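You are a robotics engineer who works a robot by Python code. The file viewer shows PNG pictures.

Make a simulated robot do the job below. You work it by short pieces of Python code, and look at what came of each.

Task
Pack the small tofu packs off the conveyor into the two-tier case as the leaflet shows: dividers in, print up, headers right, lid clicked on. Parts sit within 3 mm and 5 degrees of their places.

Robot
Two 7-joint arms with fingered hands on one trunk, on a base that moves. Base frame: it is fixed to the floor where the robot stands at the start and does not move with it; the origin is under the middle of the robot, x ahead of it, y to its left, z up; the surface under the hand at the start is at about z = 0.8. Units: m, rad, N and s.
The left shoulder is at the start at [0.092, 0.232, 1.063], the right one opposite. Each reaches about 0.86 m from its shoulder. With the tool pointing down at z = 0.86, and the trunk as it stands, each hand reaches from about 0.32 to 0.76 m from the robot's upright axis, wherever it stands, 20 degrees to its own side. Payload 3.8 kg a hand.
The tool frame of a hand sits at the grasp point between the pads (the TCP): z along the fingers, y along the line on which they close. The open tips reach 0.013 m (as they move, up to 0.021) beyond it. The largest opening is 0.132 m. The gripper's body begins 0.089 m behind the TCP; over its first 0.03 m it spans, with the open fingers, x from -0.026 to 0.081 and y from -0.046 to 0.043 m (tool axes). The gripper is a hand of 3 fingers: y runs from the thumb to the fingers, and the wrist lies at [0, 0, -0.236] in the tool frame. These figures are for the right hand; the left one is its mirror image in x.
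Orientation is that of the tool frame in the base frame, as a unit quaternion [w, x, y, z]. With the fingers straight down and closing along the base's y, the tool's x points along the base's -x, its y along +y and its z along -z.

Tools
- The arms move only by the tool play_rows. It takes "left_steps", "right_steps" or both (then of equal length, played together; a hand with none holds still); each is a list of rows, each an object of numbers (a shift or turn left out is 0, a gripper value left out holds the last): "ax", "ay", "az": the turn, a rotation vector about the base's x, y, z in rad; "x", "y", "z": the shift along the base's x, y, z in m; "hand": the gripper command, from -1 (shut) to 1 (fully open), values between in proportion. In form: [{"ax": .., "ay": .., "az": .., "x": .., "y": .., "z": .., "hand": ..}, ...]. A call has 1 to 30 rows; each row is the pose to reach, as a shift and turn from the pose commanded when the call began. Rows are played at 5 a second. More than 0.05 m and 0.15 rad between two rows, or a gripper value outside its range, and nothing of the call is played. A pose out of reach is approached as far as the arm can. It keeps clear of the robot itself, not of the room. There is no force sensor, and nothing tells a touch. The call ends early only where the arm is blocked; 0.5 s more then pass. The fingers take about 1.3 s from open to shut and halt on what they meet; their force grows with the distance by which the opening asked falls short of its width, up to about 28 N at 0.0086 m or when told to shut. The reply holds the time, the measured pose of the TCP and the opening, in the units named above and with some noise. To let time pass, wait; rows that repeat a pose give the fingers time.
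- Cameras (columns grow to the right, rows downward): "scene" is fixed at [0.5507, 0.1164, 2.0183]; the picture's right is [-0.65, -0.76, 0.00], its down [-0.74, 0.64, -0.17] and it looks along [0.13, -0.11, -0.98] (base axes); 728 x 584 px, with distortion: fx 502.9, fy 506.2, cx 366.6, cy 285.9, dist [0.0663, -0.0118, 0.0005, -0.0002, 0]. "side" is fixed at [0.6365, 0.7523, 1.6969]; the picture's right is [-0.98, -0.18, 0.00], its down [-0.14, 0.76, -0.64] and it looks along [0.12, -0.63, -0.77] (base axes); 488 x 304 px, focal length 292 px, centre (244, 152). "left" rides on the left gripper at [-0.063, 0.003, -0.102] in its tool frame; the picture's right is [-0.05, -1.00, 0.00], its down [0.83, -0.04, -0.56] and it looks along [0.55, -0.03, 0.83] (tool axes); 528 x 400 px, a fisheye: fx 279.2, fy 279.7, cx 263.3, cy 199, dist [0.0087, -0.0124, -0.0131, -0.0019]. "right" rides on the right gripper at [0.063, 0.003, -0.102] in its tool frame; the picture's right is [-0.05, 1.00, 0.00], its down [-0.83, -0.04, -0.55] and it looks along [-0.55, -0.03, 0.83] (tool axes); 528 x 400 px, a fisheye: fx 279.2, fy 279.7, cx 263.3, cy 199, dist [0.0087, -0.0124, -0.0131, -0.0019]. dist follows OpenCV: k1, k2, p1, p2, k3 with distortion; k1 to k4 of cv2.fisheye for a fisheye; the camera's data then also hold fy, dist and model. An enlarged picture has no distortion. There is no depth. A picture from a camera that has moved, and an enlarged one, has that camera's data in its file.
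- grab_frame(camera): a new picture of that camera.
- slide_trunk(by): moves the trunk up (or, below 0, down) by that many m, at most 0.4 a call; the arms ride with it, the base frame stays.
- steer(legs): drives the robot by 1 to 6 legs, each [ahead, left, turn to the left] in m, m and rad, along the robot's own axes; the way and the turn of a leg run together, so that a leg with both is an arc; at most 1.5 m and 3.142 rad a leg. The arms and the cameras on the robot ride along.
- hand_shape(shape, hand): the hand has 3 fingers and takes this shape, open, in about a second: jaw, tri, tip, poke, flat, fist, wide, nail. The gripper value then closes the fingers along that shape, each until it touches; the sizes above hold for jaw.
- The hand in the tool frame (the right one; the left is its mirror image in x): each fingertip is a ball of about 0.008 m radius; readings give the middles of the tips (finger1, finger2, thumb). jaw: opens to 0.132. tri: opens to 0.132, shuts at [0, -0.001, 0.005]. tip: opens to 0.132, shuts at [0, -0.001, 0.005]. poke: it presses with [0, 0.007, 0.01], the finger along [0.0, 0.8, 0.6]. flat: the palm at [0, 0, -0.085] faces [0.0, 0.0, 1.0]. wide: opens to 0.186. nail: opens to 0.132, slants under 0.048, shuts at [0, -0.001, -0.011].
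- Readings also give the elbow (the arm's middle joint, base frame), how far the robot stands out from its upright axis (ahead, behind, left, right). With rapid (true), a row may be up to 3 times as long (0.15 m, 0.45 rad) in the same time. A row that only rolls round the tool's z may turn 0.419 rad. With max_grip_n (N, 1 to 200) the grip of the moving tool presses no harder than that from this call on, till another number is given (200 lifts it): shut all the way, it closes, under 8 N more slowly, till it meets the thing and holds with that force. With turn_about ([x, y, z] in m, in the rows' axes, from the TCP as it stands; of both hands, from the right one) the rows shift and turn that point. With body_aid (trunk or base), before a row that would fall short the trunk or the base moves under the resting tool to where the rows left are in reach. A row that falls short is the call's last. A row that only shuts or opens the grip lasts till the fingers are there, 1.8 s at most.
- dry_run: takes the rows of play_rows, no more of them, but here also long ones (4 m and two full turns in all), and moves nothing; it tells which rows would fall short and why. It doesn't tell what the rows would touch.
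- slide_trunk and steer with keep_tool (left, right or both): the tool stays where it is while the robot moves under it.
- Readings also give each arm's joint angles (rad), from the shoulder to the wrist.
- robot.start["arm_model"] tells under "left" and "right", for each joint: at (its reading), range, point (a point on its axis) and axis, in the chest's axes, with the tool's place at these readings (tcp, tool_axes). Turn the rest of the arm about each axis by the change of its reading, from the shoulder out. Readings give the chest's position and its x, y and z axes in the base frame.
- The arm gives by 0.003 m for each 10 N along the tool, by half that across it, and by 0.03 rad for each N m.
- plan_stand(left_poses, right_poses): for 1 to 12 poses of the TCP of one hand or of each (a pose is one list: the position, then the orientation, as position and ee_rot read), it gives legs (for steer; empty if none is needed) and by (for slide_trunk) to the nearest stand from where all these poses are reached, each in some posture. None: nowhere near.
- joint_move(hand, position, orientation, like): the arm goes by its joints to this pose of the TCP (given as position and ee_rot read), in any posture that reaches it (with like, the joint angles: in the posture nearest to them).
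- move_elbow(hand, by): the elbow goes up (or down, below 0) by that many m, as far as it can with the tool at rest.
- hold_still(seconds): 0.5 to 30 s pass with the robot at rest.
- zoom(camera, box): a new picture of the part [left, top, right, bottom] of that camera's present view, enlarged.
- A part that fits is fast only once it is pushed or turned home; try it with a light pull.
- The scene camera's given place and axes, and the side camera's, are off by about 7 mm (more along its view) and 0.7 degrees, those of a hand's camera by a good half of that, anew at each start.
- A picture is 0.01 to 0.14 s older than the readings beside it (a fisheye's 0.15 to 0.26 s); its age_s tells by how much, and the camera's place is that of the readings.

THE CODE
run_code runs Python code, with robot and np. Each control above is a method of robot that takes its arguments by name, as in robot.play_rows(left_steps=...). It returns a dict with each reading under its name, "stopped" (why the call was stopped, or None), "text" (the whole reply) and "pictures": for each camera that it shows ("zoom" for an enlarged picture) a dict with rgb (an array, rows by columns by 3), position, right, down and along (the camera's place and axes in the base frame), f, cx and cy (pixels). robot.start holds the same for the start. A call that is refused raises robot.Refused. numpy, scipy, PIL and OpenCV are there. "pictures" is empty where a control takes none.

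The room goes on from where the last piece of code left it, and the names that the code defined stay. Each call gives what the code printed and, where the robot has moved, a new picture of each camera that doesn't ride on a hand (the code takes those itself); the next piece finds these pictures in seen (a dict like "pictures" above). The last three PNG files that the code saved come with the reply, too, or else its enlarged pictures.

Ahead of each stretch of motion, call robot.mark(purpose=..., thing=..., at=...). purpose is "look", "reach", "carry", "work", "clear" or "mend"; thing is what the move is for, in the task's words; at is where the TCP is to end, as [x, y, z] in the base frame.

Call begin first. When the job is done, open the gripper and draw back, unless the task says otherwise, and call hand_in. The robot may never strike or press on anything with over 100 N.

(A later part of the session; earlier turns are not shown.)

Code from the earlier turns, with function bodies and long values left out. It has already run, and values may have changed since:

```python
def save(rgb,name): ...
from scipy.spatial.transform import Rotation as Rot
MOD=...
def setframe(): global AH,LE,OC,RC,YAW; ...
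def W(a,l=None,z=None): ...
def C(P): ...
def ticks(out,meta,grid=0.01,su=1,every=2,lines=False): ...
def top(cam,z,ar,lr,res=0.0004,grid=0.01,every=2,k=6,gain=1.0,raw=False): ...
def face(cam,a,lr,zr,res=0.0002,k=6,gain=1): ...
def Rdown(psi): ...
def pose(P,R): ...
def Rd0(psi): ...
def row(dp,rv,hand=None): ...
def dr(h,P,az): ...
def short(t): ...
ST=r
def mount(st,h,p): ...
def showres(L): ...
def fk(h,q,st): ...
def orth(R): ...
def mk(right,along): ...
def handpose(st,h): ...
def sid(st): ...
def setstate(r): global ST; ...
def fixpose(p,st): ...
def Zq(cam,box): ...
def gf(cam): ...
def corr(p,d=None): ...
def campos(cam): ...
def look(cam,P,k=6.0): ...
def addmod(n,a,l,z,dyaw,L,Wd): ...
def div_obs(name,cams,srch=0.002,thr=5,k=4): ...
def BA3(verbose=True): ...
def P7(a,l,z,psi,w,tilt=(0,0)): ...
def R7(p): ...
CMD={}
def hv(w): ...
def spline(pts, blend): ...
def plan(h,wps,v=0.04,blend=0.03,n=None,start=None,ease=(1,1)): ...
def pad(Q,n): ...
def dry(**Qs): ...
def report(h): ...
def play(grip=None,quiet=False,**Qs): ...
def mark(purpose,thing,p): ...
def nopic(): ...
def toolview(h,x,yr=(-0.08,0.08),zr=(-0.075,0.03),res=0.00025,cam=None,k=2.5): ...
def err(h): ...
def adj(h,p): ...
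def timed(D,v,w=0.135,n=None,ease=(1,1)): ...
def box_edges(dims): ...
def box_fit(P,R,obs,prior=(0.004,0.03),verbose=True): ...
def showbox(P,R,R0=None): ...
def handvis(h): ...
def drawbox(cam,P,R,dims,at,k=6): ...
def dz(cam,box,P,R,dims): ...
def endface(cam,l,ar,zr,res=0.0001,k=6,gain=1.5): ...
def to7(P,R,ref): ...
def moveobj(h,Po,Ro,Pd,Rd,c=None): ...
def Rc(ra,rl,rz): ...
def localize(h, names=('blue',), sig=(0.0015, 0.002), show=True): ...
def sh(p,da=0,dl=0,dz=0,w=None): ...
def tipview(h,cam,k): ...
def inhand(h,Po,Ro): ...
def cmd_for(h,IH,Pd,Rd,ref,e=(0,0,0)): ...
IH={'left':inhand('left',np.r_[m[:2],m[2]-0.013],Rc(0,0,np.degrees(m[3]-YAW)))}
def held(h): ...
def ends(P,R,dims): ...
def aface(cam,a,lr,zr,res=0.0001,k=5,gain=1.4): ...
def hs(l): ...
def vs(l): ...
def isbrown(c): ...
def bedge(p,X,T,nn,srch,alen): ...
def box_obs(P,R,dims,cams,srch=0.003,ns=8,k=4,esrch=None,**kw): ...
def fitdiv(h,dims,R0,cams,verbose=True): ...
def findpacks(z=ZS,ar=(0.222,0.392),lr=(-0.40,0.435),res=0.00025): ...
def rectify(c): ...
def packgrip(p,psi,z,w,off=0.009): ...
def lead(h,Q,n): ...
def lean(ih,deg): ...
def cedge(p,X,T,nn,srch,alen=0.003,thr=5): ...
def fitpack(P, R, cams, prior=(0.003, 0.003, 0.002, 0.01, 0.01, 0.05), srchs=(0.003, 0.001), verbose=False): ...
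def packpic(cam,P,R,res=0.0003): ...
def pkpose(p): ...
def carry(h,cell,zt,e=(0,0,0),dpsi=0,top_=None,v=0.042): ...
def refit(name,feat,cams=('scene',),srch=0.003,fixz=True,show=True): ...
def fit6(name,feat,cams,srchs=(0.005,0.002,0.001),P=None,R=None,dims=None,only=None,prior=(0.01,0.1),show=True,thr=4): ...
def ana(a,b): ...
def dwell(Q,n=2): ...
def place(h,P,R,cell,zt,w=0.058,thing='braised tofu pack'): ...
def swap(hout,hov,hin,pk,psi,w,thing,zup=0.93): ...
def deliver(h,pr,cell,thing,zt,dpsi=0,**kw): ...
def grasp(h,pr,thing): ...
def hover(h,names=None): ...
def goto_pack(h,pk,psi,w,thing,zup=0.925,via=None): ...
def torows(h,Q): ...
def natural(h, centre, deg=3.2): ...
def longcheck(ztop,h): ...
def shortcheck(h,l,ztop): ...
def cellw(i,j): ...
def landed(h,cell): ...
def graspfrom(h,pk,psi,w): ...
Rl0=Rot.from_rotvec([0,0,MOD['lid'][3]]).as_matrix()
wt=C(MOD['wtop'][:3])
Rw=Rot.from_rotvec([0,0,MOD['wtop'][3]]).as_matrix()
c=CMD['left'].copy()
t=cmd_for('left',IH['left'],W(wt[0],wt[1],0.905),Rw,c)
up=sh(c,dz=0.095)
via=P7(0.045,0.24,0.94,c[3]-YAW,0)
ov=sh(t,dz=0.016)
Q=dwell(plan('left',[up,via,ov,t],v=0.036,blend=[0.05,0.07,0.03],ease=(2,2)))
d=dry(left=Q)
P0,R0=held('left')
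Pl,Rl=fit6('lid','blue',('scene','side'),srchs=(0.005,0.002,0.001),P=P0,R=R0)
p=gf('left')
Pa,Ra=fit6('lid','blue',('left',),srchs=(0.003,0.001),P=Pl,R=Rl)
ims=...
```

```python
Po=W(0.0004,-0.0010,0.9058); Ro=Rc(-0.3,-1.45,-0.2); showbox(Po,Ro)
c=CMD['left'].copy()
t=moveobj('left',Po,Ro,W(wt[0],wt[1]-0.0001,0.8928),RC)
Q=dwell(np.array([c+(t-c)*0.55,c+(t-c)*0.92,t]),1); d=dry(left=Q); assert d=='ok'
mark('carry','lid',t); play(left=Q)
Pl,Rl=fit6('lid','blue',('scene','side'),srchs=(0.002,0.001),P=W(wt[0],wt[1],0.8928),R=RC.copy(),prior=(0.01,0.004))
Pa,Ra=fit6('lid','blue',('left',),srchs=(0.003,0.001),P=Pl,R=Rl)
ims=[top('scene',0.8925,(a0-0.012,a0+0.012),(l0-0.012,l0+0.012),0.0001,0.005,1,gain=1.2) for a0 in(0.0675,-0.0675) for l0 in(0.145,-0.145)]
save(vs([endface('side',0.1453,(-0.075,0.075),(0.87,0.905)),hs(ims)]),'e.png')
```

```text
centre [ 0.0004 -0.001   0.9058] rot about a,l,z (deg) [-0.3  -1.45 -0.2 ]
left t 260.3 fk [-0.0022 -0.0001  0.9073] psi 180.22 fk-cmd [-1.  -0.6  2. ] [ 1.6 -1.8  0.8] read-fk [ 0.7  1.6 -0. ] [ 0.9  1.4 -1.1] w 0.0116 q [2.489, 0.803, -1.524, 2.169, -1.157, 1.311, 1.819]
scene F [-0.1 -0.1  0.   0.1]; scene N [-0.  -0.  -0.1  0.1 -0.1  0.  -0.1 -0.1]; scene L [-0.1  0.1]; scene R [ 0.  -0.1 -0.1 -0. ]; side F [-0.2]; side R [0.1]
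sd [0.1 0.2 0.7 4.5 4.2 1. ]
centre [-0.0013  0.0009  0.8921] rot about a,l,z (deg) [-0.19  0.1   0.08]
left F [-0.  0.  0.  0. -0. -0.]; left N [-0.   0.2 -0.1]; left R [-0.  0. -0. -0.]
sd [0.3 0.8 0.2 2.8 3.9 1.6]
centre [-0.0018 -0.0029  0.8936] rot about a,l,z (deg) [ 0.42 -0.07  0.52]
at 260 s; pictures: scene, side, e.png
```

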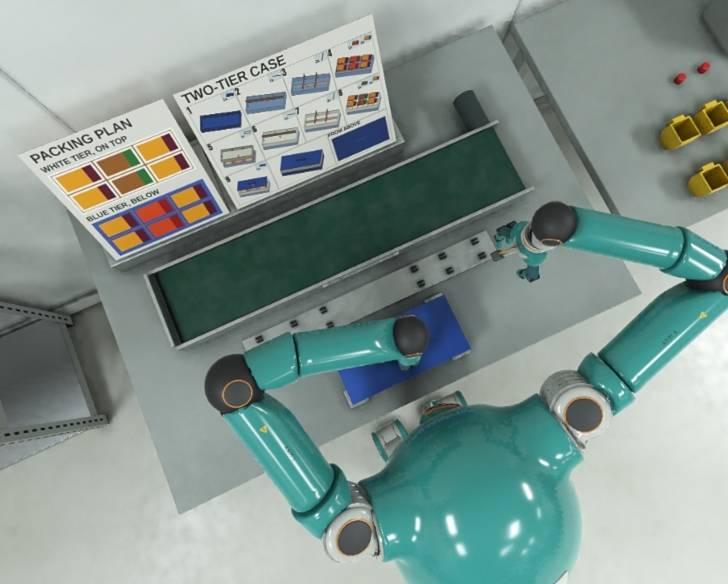

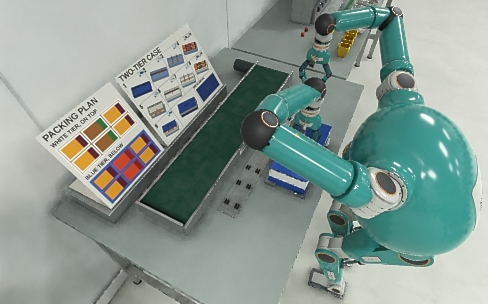

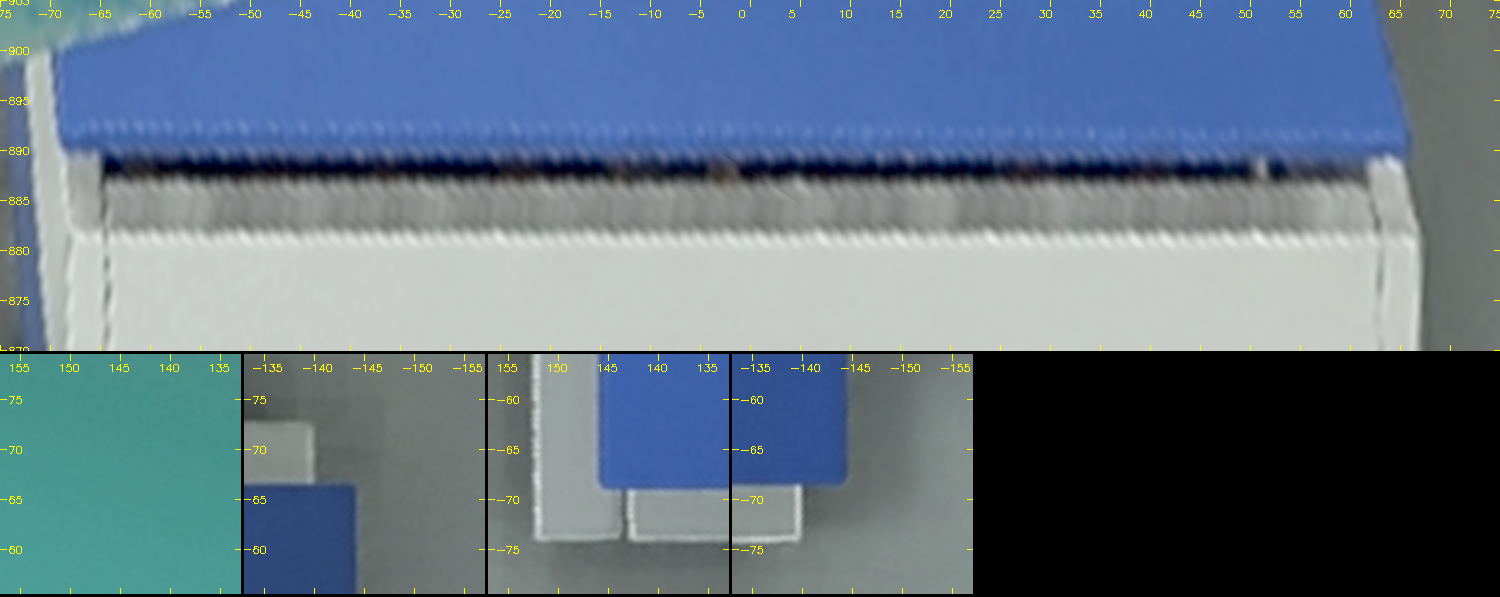

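```python
c=CMD['left'].copy()
t0=sh(c,da=0.0008,dl=-0.0008,dz=-0.0012); t=sh(t0,dz=-0.0085)
Q=np.array([t0,sh(t0,dz=-0.003),sh(t0,dz=-0.006),t]); assert dry(left=Q)=='ok'
mark('carry','lid',t); play(left=Q)
def lidcheck(z=0.8845):
    Pl,Rl=fit6('lid','blue',('scene','side'),srchs=(0.002,0.001),P=W(wt[0],wt[1],z),R=RC.copy(),prior=(0.01,0.01))
    ims=[top('scene',z,(a0-0.012,a0+0.012),(l0-0.012,l0+0.012),0.0001,0.005,1,gain=1.2) for a0 in(0.0675,-0.0675) for l0 in(0.145,-0.145)]
    save(vs([endface('side',0.1453,(-0.075,0.075),(0.835,0.90)),hs(ims)]),'e.png')
    print(ST['left_fingertips'])
    return Pl,Rl
Pl,Rl=lidcheck()
```

```text
left t 261.3 fk [-0.002  -0.0007  0.8993] psi 180.22 fk-cmd [-1.6 -0.5  3.6] [ 0.2 -2.6 -0.5] read-fk [1.7 0.1 0.2] [-0.4  1.8  4.2] w 0.0117 q [2.475, 0.794, -1.534, 2.173, -1.18, 1.299, 1.827]
scene F [-0.1 -0.  -0.   0.2]; scene N [-0.1  0.   0.   0.   0.  -0.  -0.   0. ]; scene L [-0.1 -0. ]; scene R [ 0.  -0.  -0.1  0. ]; side F [-0.]; side R [0.]
sd [0.1 0.2 0.6 5.4 7.8 0.9]
centre [-0.0008  0.0004  0.8843] rot about a,l,z (deg) [-0.15  0.17  0.11]
[[-0.0117, 0.014, 0.0049], [0.0118, 0.0141, 0.0046], [0.0006, -0.0138, 0.0031]]
at 261 s; pictures: scene, side, e.png
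```

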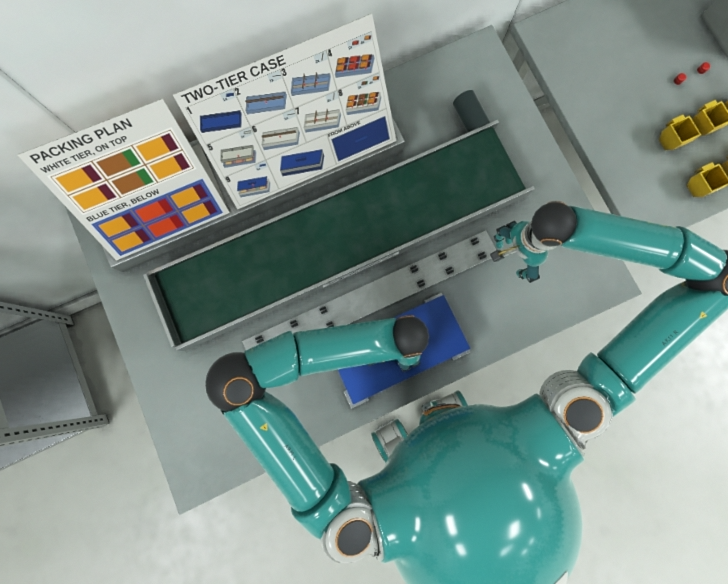

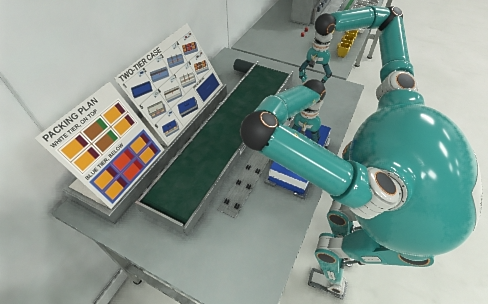

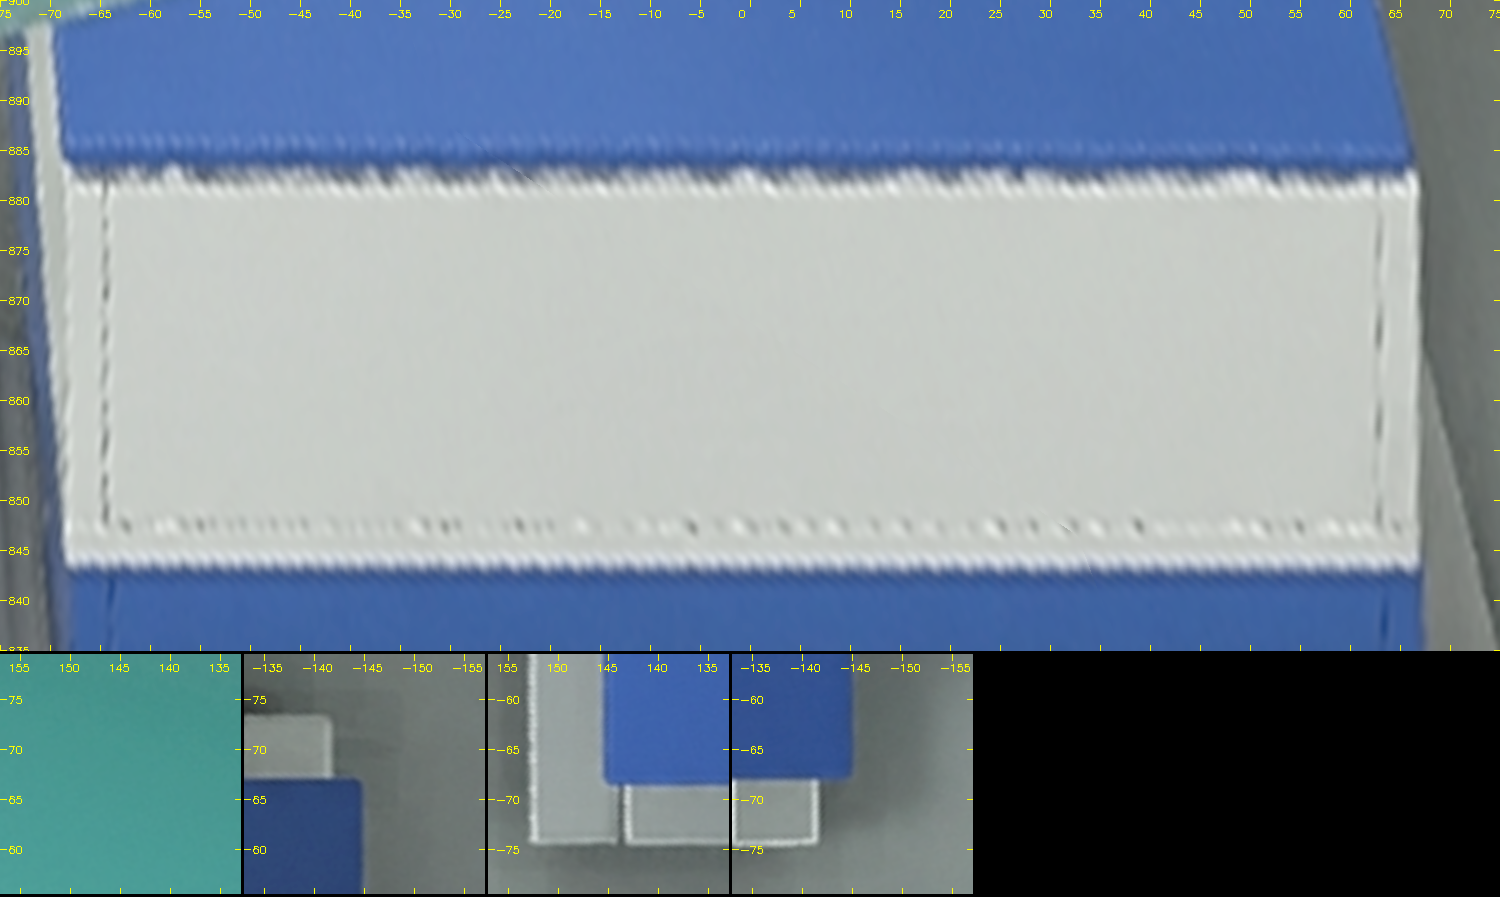

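```python
C0=CMD['left'].copy()
Q=np.array([sh(C0,dz=-0.003),sh(C0,dz=-0.007),sh(C0,dz=-0.010)]); assert dry(left=Q)=='ok'
mark('work','lid',sh(C0,dz=0.0005)); play(left=Q)
Pl,Rl=lidcheck(0.8841)
```

```text
left t 262.1 fk [-0.0013 -0.0006  0.8975] psi 180.22 fk-cmd [-0.9 -0.3 11.8] [-2.  -6.1 -1.1] read-fk [ 1.  -0.2  0.9] [-1.8  0.5  3.7] w 0.0126 q [2.47, 0.792, -1.534, 2.175, -1.189, 1.297, 1.831]
scene F [-0.1  0.  -0.   0. ]; scene N [-0.1 -0.   0.   0.   0.   0.  -0.1  0. ]; scene L [-0.1 -0. ]; scene R [-0.1  0.  -0.1 -0. ]; side F [-0.]; side R [0.1]
sd [0.1 0.2 0.6 5.5 7.8 1. ]
centre [-0.0005  0.0001  0.8832] rot about a,l,z (deg) [-0.19  0.15  0.12]
[[-0.0114, 0.0121, 0.0051], [0.0118, 0.0141, 0.0046], [0.0006, -0.0138, 0.0031]]
at 262 s; pictures: scene, side, e.png
```

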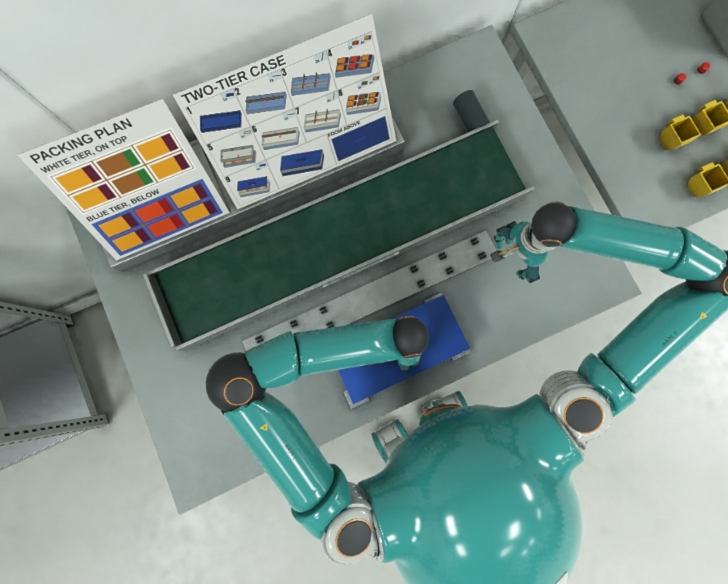

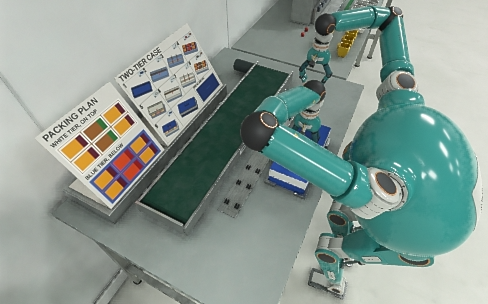

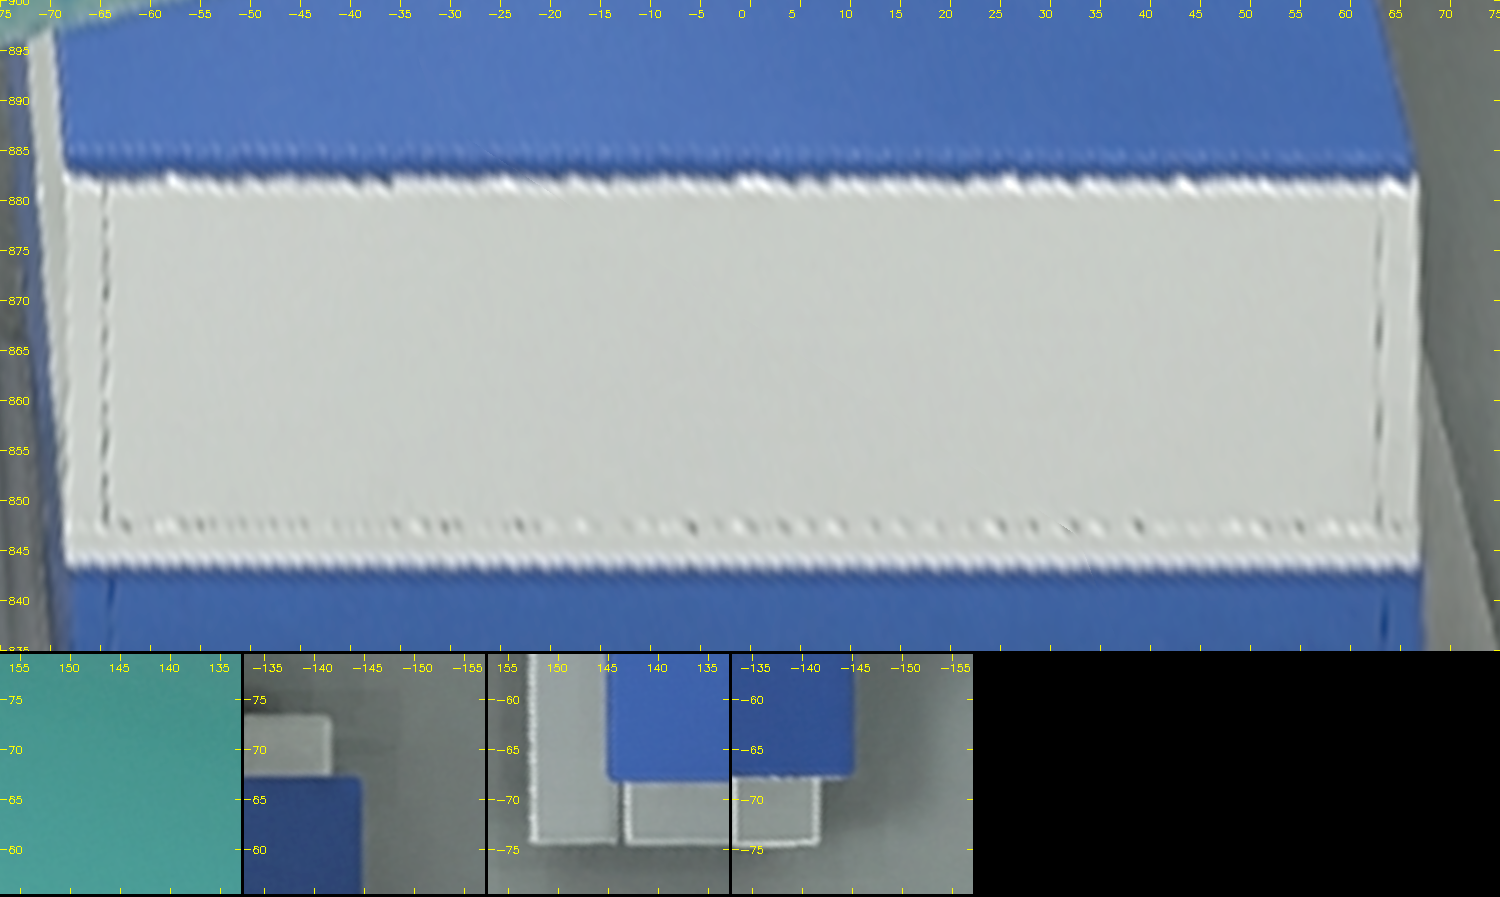

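```python
c=CMD['left'].copy(); print(c[2])
t=c.copy(); t[2]=0.8997
Q=np.array([c+(t-c)*0.5,c+(t-c)*0.85,t]); assert dry(left=Q)=='ok'
mark('work','lid',t); play(left=Q)
Pl,Rl=lidcheck(0.8845)
```

```text
0.8856615222079902
left t 263.1 fk [-0.001  -0.001   0.8977] psi 180.22 fk-cmd [-0.6 -0.8 -2. ] [1.6 0.8 0.4] read-fk [ 1.2 -0.8  0.1] [-0.7  0.  -0.7] w 0.0119 q [2.491, 0.794, -1.552, 2.171, -1.169, 1.285, 1.819]
scene F [-0.1 -0.  -0.   0.2]; scene N [-0.  -0.  -0.   0.1 -0.  -0.  -0.  -0. ]; scene L [-0.1  0. ]; scene R [-0.  0. -0. -0.]; side F [-0.]; side R [0.]
sd [0.1 0.2 0.6 5.5 7.8 0.9]
centre [-0.0003  0.0003  0.8832] rot about a,l,z (deg) [-0.19  0.15  0.16]
[[-0.0114, 0.0121, 0.0051], [0.0118, 0.0141, 0.0046], [0.0006, -0.0138, 0.0031]]
at 263 s; pictures: scene, side, e.png
```

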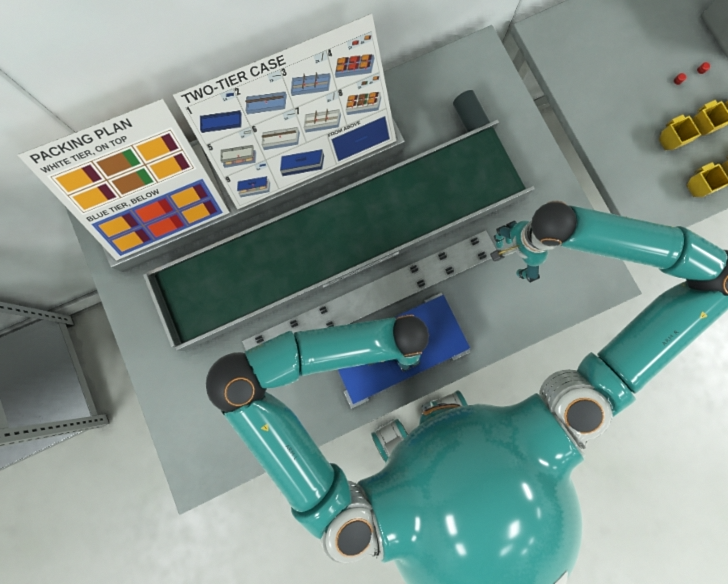

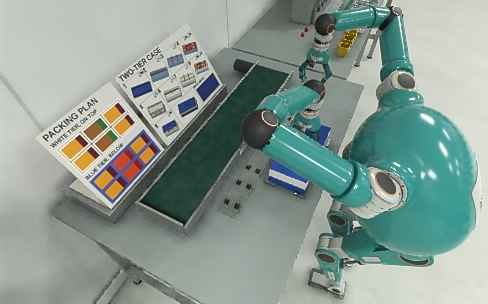

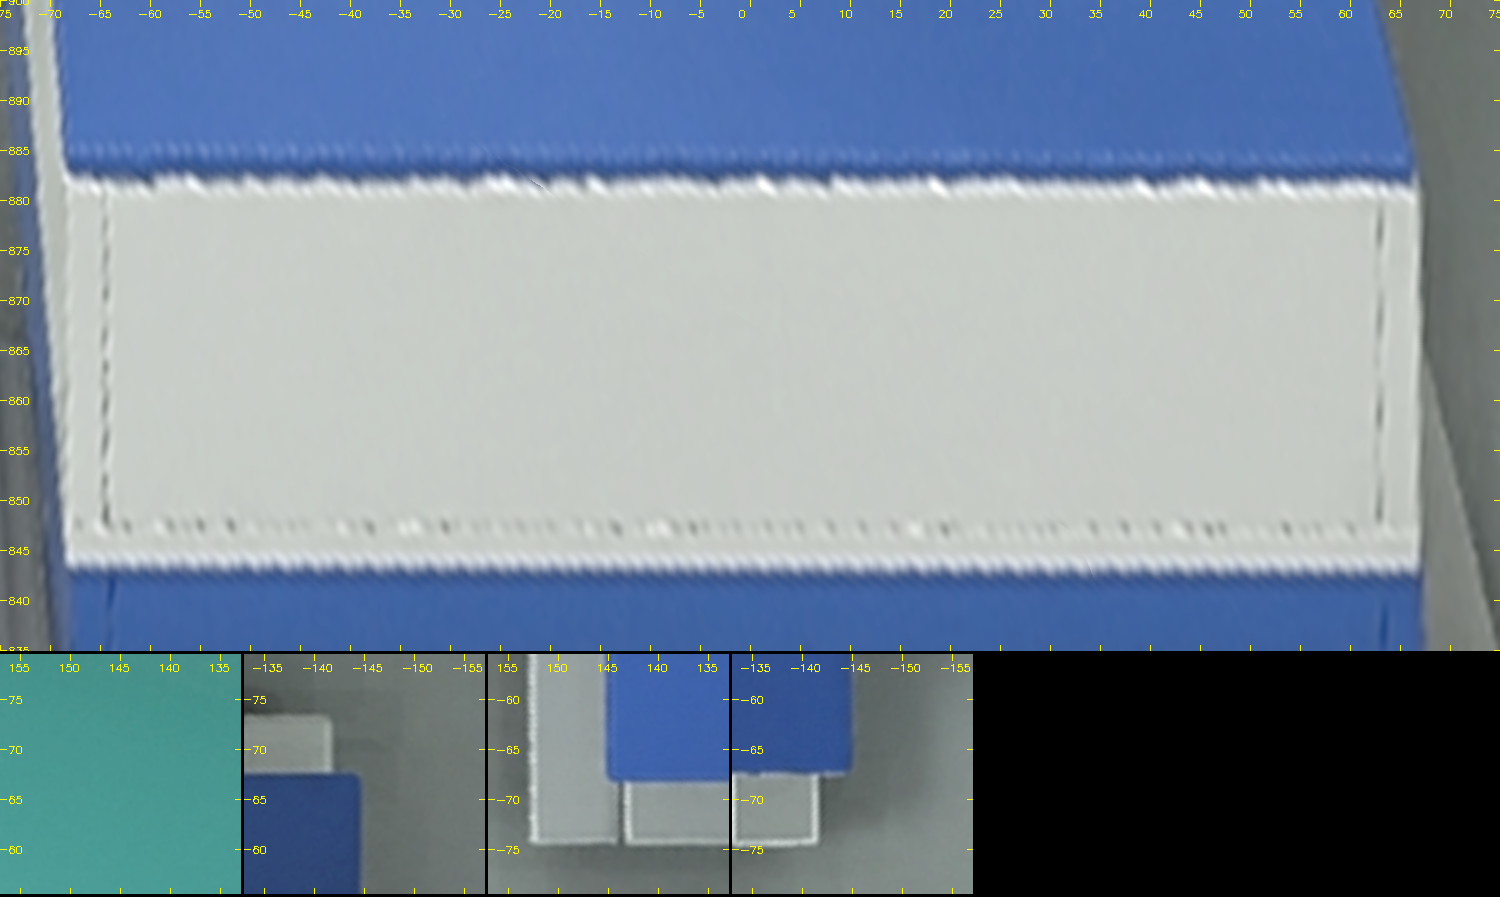

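```python
t=sh(CMD['left'],dz=0.0027)
mark('work','lid',t); play(left=np.array([t]))
Pl,Rl=fit6('lid','blue',('scene','side'),srchs=(0.003,0.001),P=W(wt[0],wt[1],0.8845),R=RC.copy(),prior=(0.01,0.01))
save(endface('side',0.1453,(-0.075,0.075),(0.795,0.90)),'e.png')
```

```text
left t 263.7 fk [-0.0013 -0.0006  0.8999] psi 180.22 fk-cmd [-1.  -0.3 -2.5] [ 3.  -0.  -1.1] read-fk [0.2 1.4 1.5] [-2.   0.9  0.8] w 0.0118 q [2.494, 0.796, -1.548, 2.171, -1.164, 1.29, 1.817]
scene F [-0.1 -0.  -0.   0.1]; scene N [-0.1  0.   0.  -0.1  0.  -0.  -0.1  0. ]; scene L [-0.  0.]; scene R [-0.  -0.1  0.   0. ]; side F [-0.1]; side R [0.1]
sd [0.1 0.2 0.7 6.6 8.5 1. ]
centre [-0.0002  0.0002  0.8855] rot about a,l,z (deg) [-0.83  0.23  0.16]
at 264 s; pictures: scene, side, e.png
```

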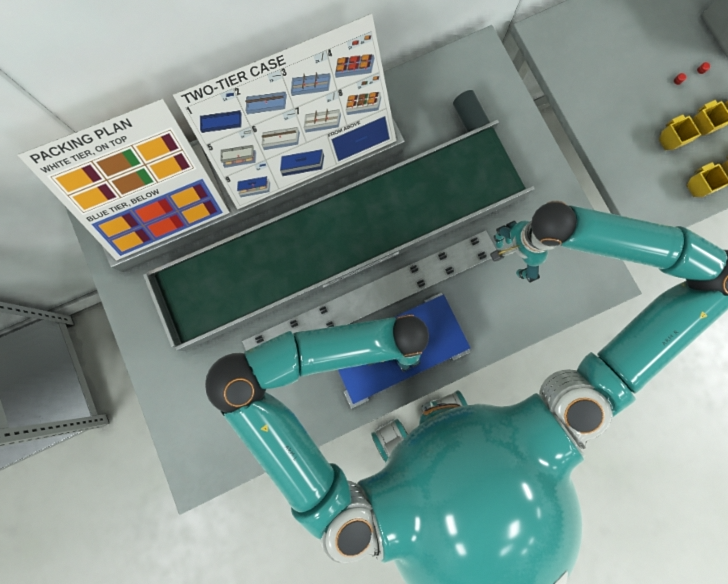

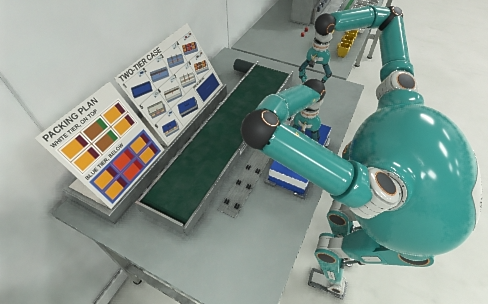

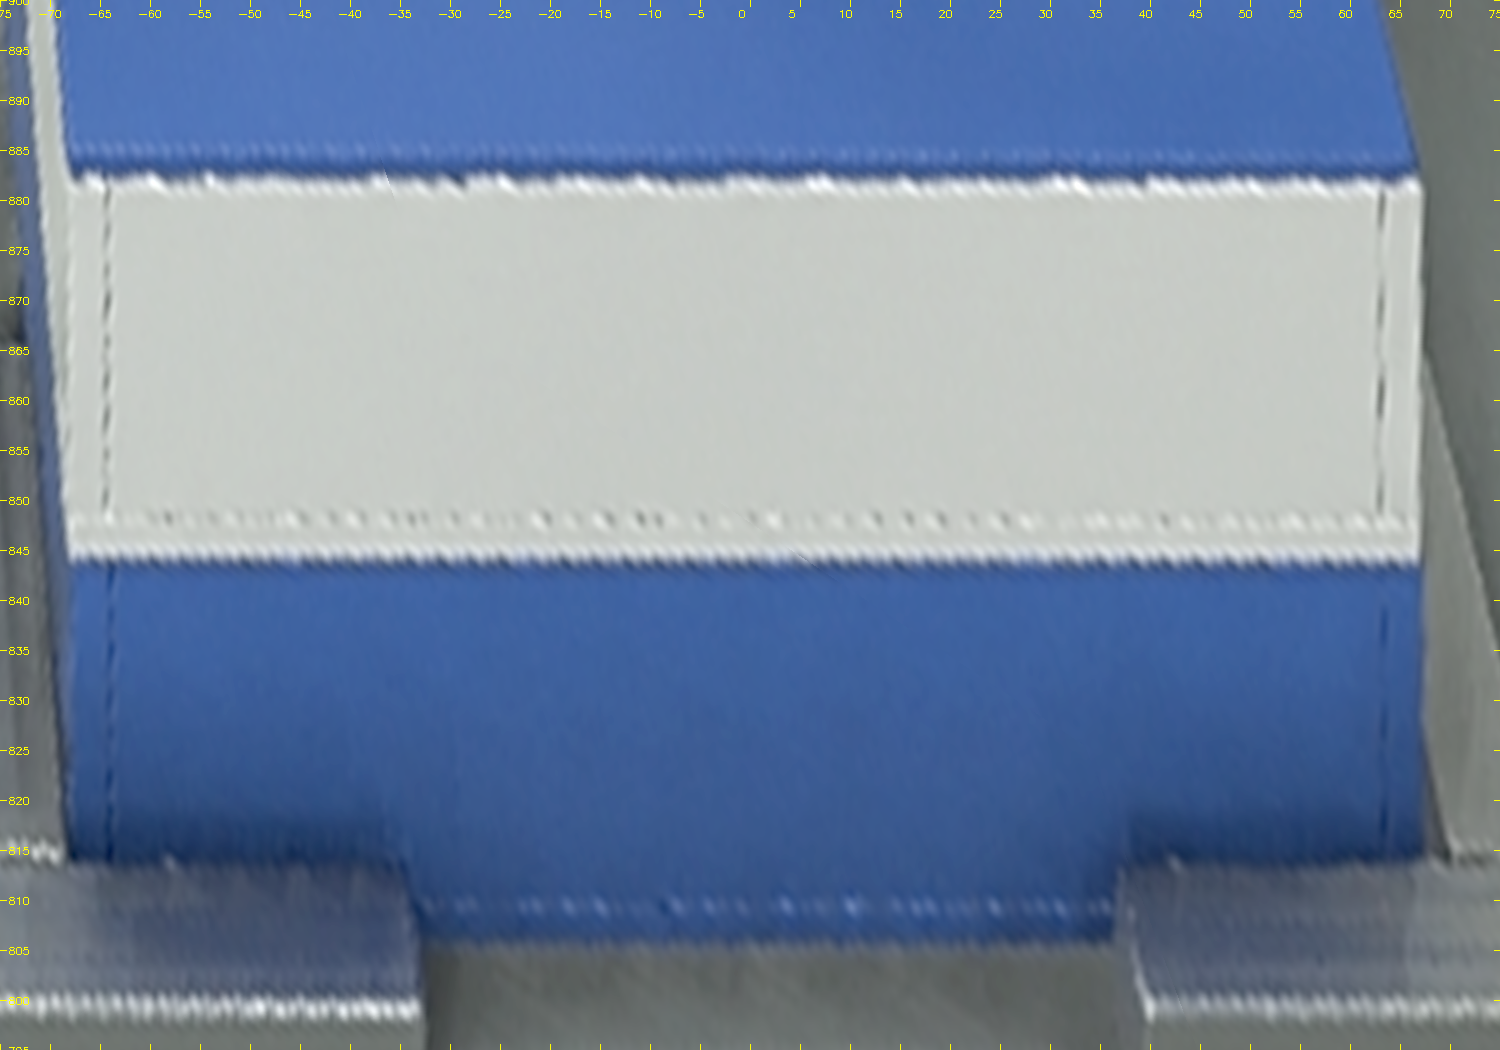

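```python
r=robot.zoom(camera='side',box=[262,118,342,198]); save(r['pictures']['zoom']['rgb'],'a.png')
r=robot.zoom(camera='scene',box=[400,285,500,385]); save(r['pictures']['zoom']['rgb'],'b.png')
p=gf('right'); save(p['rgb'],'c.png')
```

```text
at 264 s; pictures: a.png, b.png, c.png
```

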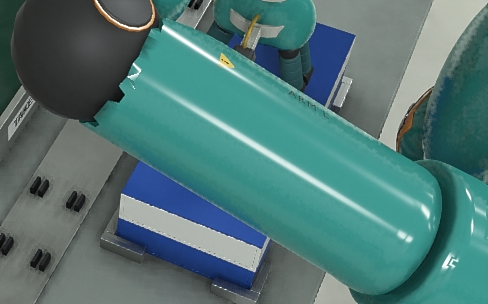

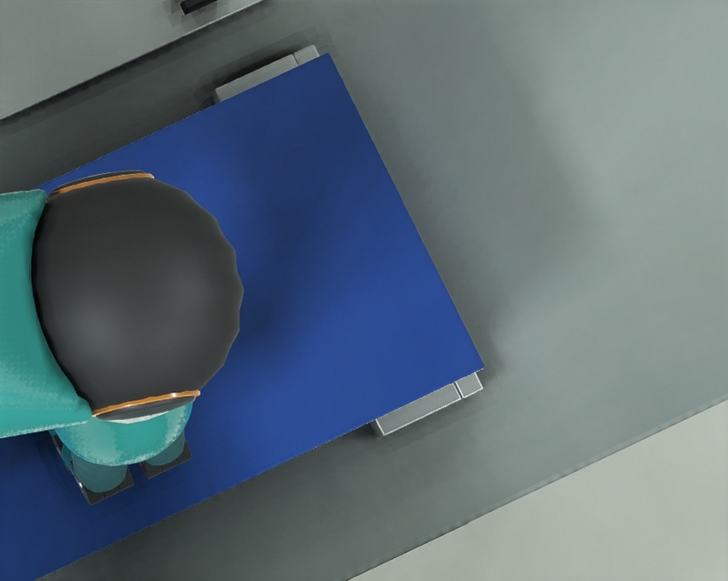

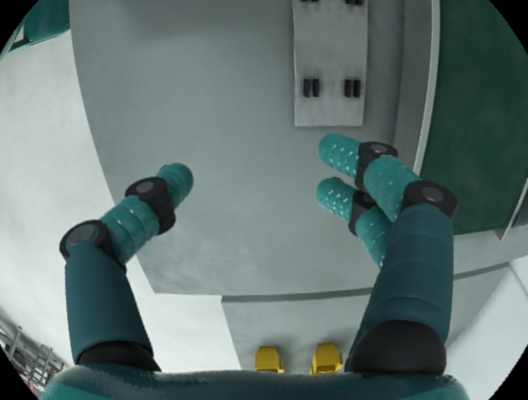

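```python
im=aface('side',-0.0679,(-0.16,0.0),(0.80,0.90),res=0.0002,k=6); save(im,'a.png')
r=robot.zoom(camera='side',box=[308,122,328,142]); save(r['pictures']['zoom']['rgb'],'b.png')
```

```text
at 264 s; pictures: a.png, b.png
```

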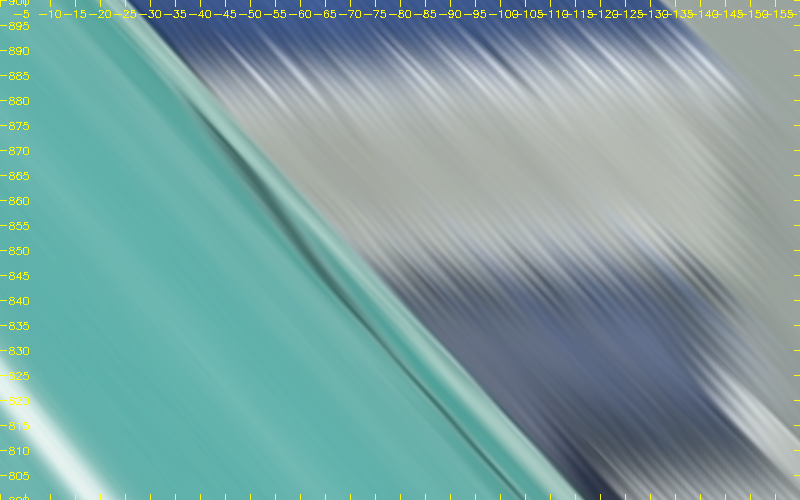

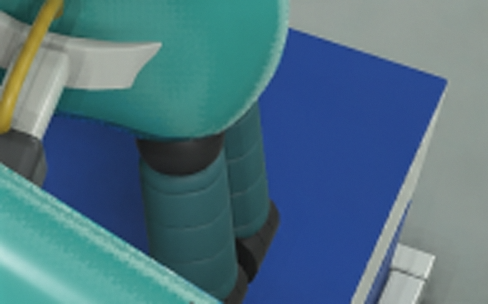

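```python
c=CMD['left'].copy()
def atz(z): p=c.copy(); p[2]=z; return p
Q=np.array([atz(0.8985),atz(0.8935),atz(0.8875)]); assert dry(left=Q)=='ok'
mark('work','lid',atz(0.8975)); play(left=Q)
Pl,Rl=fit6('lid','blue',('scene','side'),srchs=(0.003,0.001),P=W(wt[0],wt[1],0.8841),R=RC.copy(),prior=(0.01,0.01))
save(endface('side',0.1453,(-0.075,0.075),(0.795,0.90)),'e.png')
im=aface('side',-0.0679,(-0.16,0.0),(0.80,0.90),res=0.0002,k=6); save(im,'a.png')
```

```text
left t 264.6 fk [-0.0008 -0.0011  0.8983] psi 180.22 fk-cmd [-0.4 -0.8 10.8] [-1.6 -4.4  0.3] read-fk [ 1.7  0.2 -0.4] [ 0.6 -0.8  0.6] w 0.0124 q [2.485, 0.794, -1.552, 2.173, -1.18, 1.283, 1.822]
scene F [-0.1  0.   0.1  0. ]; scene N [-0.1  0.   0.1 -0.   0.   0.  -0.1  0. ]; scene L [-0.1 -0. ]; scene R [-0.1 -0.1  0.  -0. ]; side F [-0.]; side R [0.1]
sd [0.1 0.2 0.6 5.5 7.8 1. ]
centre [0.0001 0.0005 0.8832] rot about a,l,z (deg) [-0.19  0.14  0.29]
at 265 s; pictures: scene, side, e.png, a.png
```

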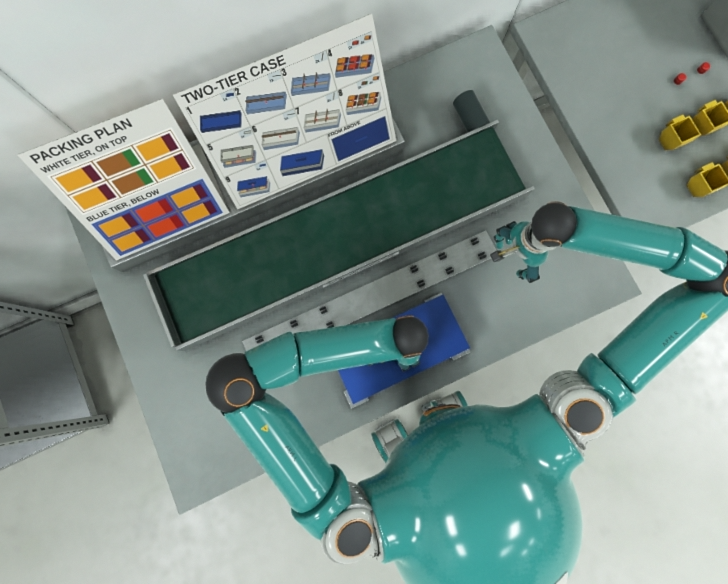

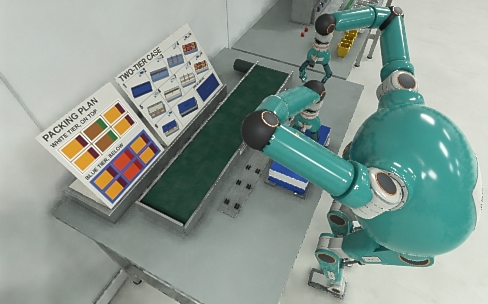

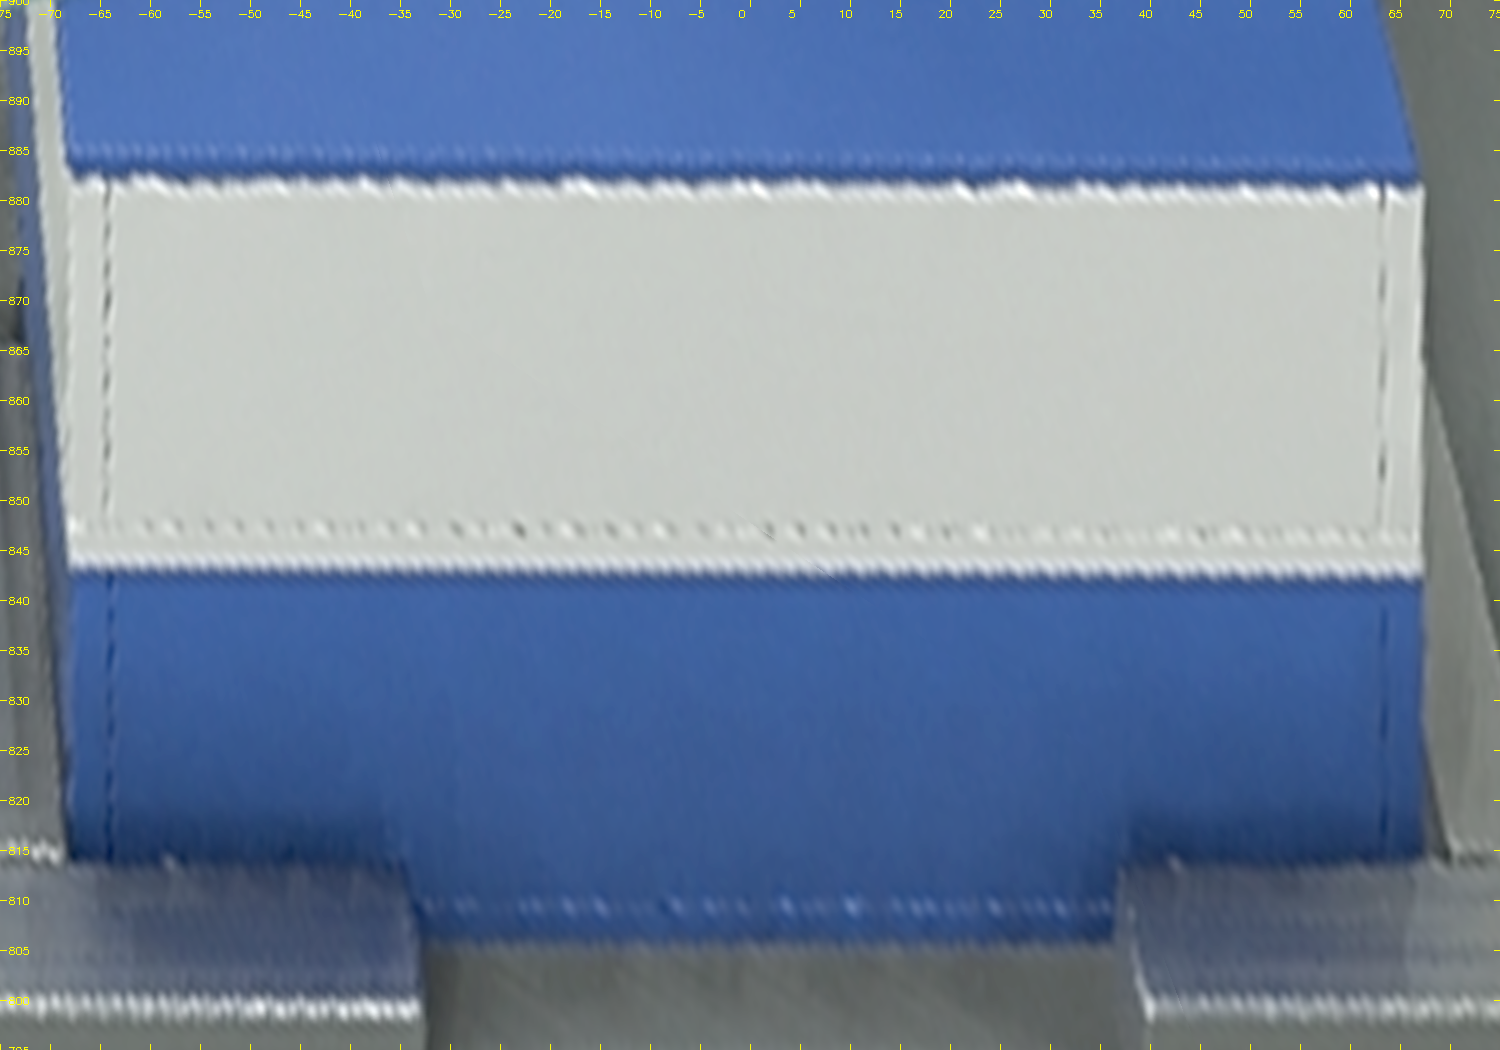

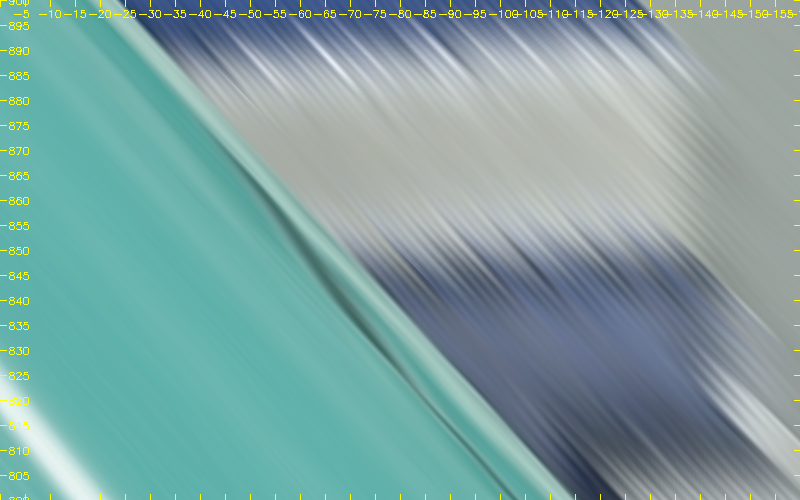

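```python
c=atz(0.8980); o=sh(c,w=0.034)
end=P7(0.07,0.30,0.98,c[3]-YAW,0.09)
Qa=np.array([atz(0.894),c,o])
Qb=plan('left',[sh(o,dz=0.065),P7(0.05,0.14,0.98,c[3]-YAW,0.06),end],v=0.045,blend=[0.03,0.06],ease=(2,2),start=o)
Q=np.vstack([Qa,Qb]); print(np.round([np.r_[C(q[:3]),q[6]] for q in Q],3)); d=dry(left=Q); print(d); assert d=='ok'
mark('clear','lid',end); play(left=Q)
Pl,Rl=fit6('lid','blue',('scene','side'),srchs=(0.003,0.001),P=W(wt[0],wt[1],0.8841),R=RC.copy(),prior=(0.01,0.01))
save(endface('side',0.1453,(-0.075,0.075),(0.795,0.90),res=0.00015),'e.png')
save(top('scene',0.8841,(-0.09,0.09),(-0.17,0.17),0.0003,0.01,2,gain=1.2),'t.png')
```

```text
[[-0.    -0.     0.894  0.   ]
 [-0.    -0.     0.898  0.   ]
 [-0.    -0.     0.898  0.034]
 [-0.    -0.     0.916  0.034]
 [ 0.002  0.006  0.955  0.035]
 [ 0.014  0.041  0.968  0.042]
 [ 0.028  0.079  0.973  0.049]
 [ 0.041  0.117  0.977  0.056]
 [ 0.05   0.156  0.979  0.063]
 [ 0.057  0.196  0.98   0.071]
 [ 0.062  0.236  0.98   0.078]
 [ 0.067  0.277  0.98   0.086]
 [ 0.07   0.297  0.98   0.089]
 [ 0.07   0.3    0.98   0.09 ]]
ok
left t 268.6 fk [0.0698 0.3016 0.9804] psi 180.22 fk-cmd [-0.2  1.6  0.4] [-0.2  3.4  1.3] read-fk [-0.6 -1.5  0. ] [ 0.2 -3.4 -0.4] w 0.0891 q [2.374, 1.749, -1.452, 2.149, -1.122, 1.7, 0.932]
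scene F [-0. -0. -0.  0.  0.  0.  0. -0.]; scene N [-0.2 -0.1 -0.1 -0.  -0.   0.1 -0.   0. ]; scene L [-0.1 -0.  -0.  -0.1]; scene R [-0.1 -0.1 -0.1 -0.1]; side F [-0.1 -0.1 -0.1 -0.1  0.   0.   0. ]; side R [ 0.1  0.  -0.   0.1]
sd [0.1 0.1 0.5 3.9 4.1 0.8]
centre [0.     0.0004 0.8833] rot about a,l,z (deg) [-0.19  0.16  0.25]
at 269 s; pictures: scene, side, e.png, t.png
```

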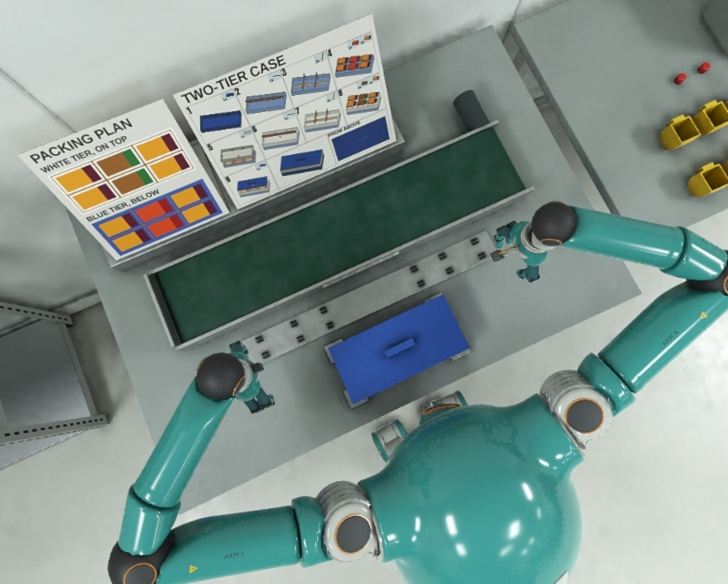

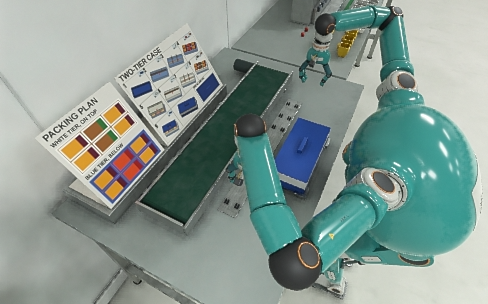

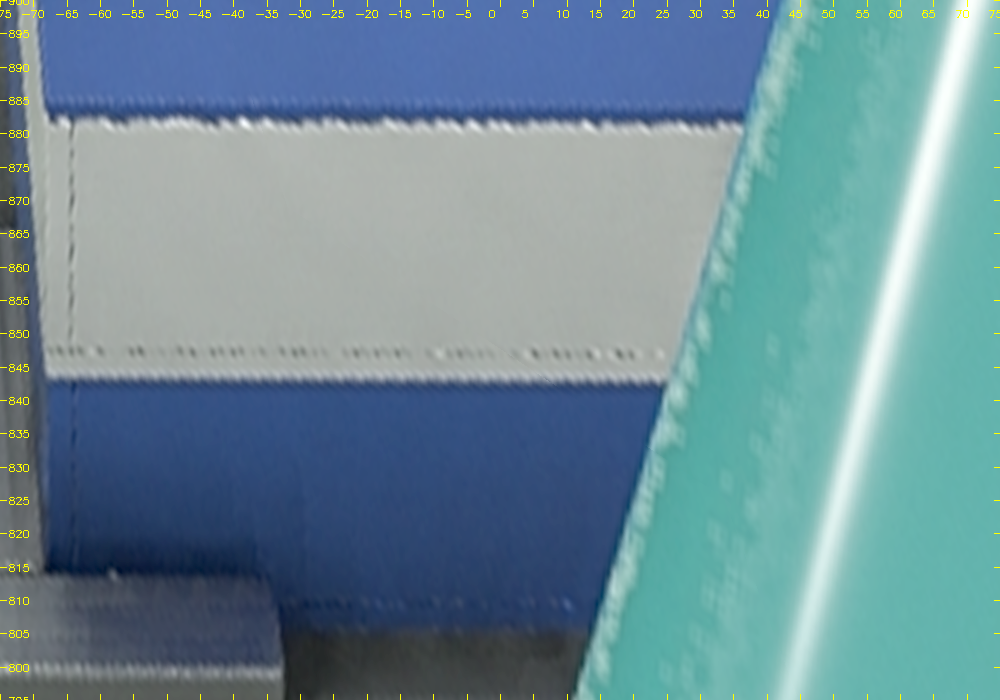

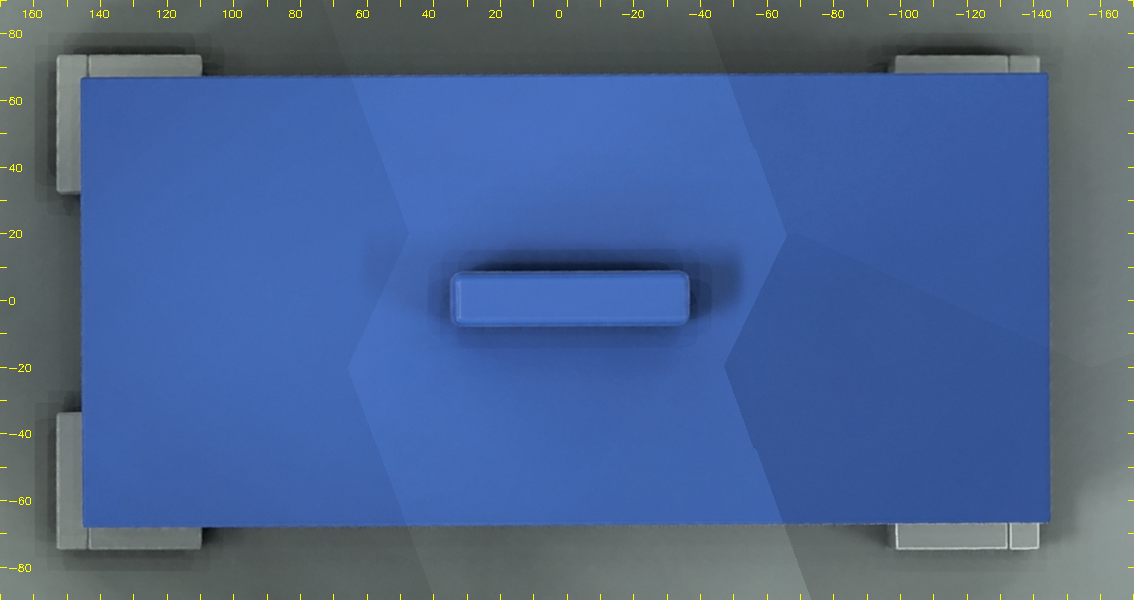

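```python
p=gf('left'); save(p['rgb'],'m.png')
save(endface('left',0.1455,(-0.075,0.075),(0.795,0.90),res=0.00015,k=2.5),'e.png')
```

```text
at 269 s; pictures: m.png, e.png
```

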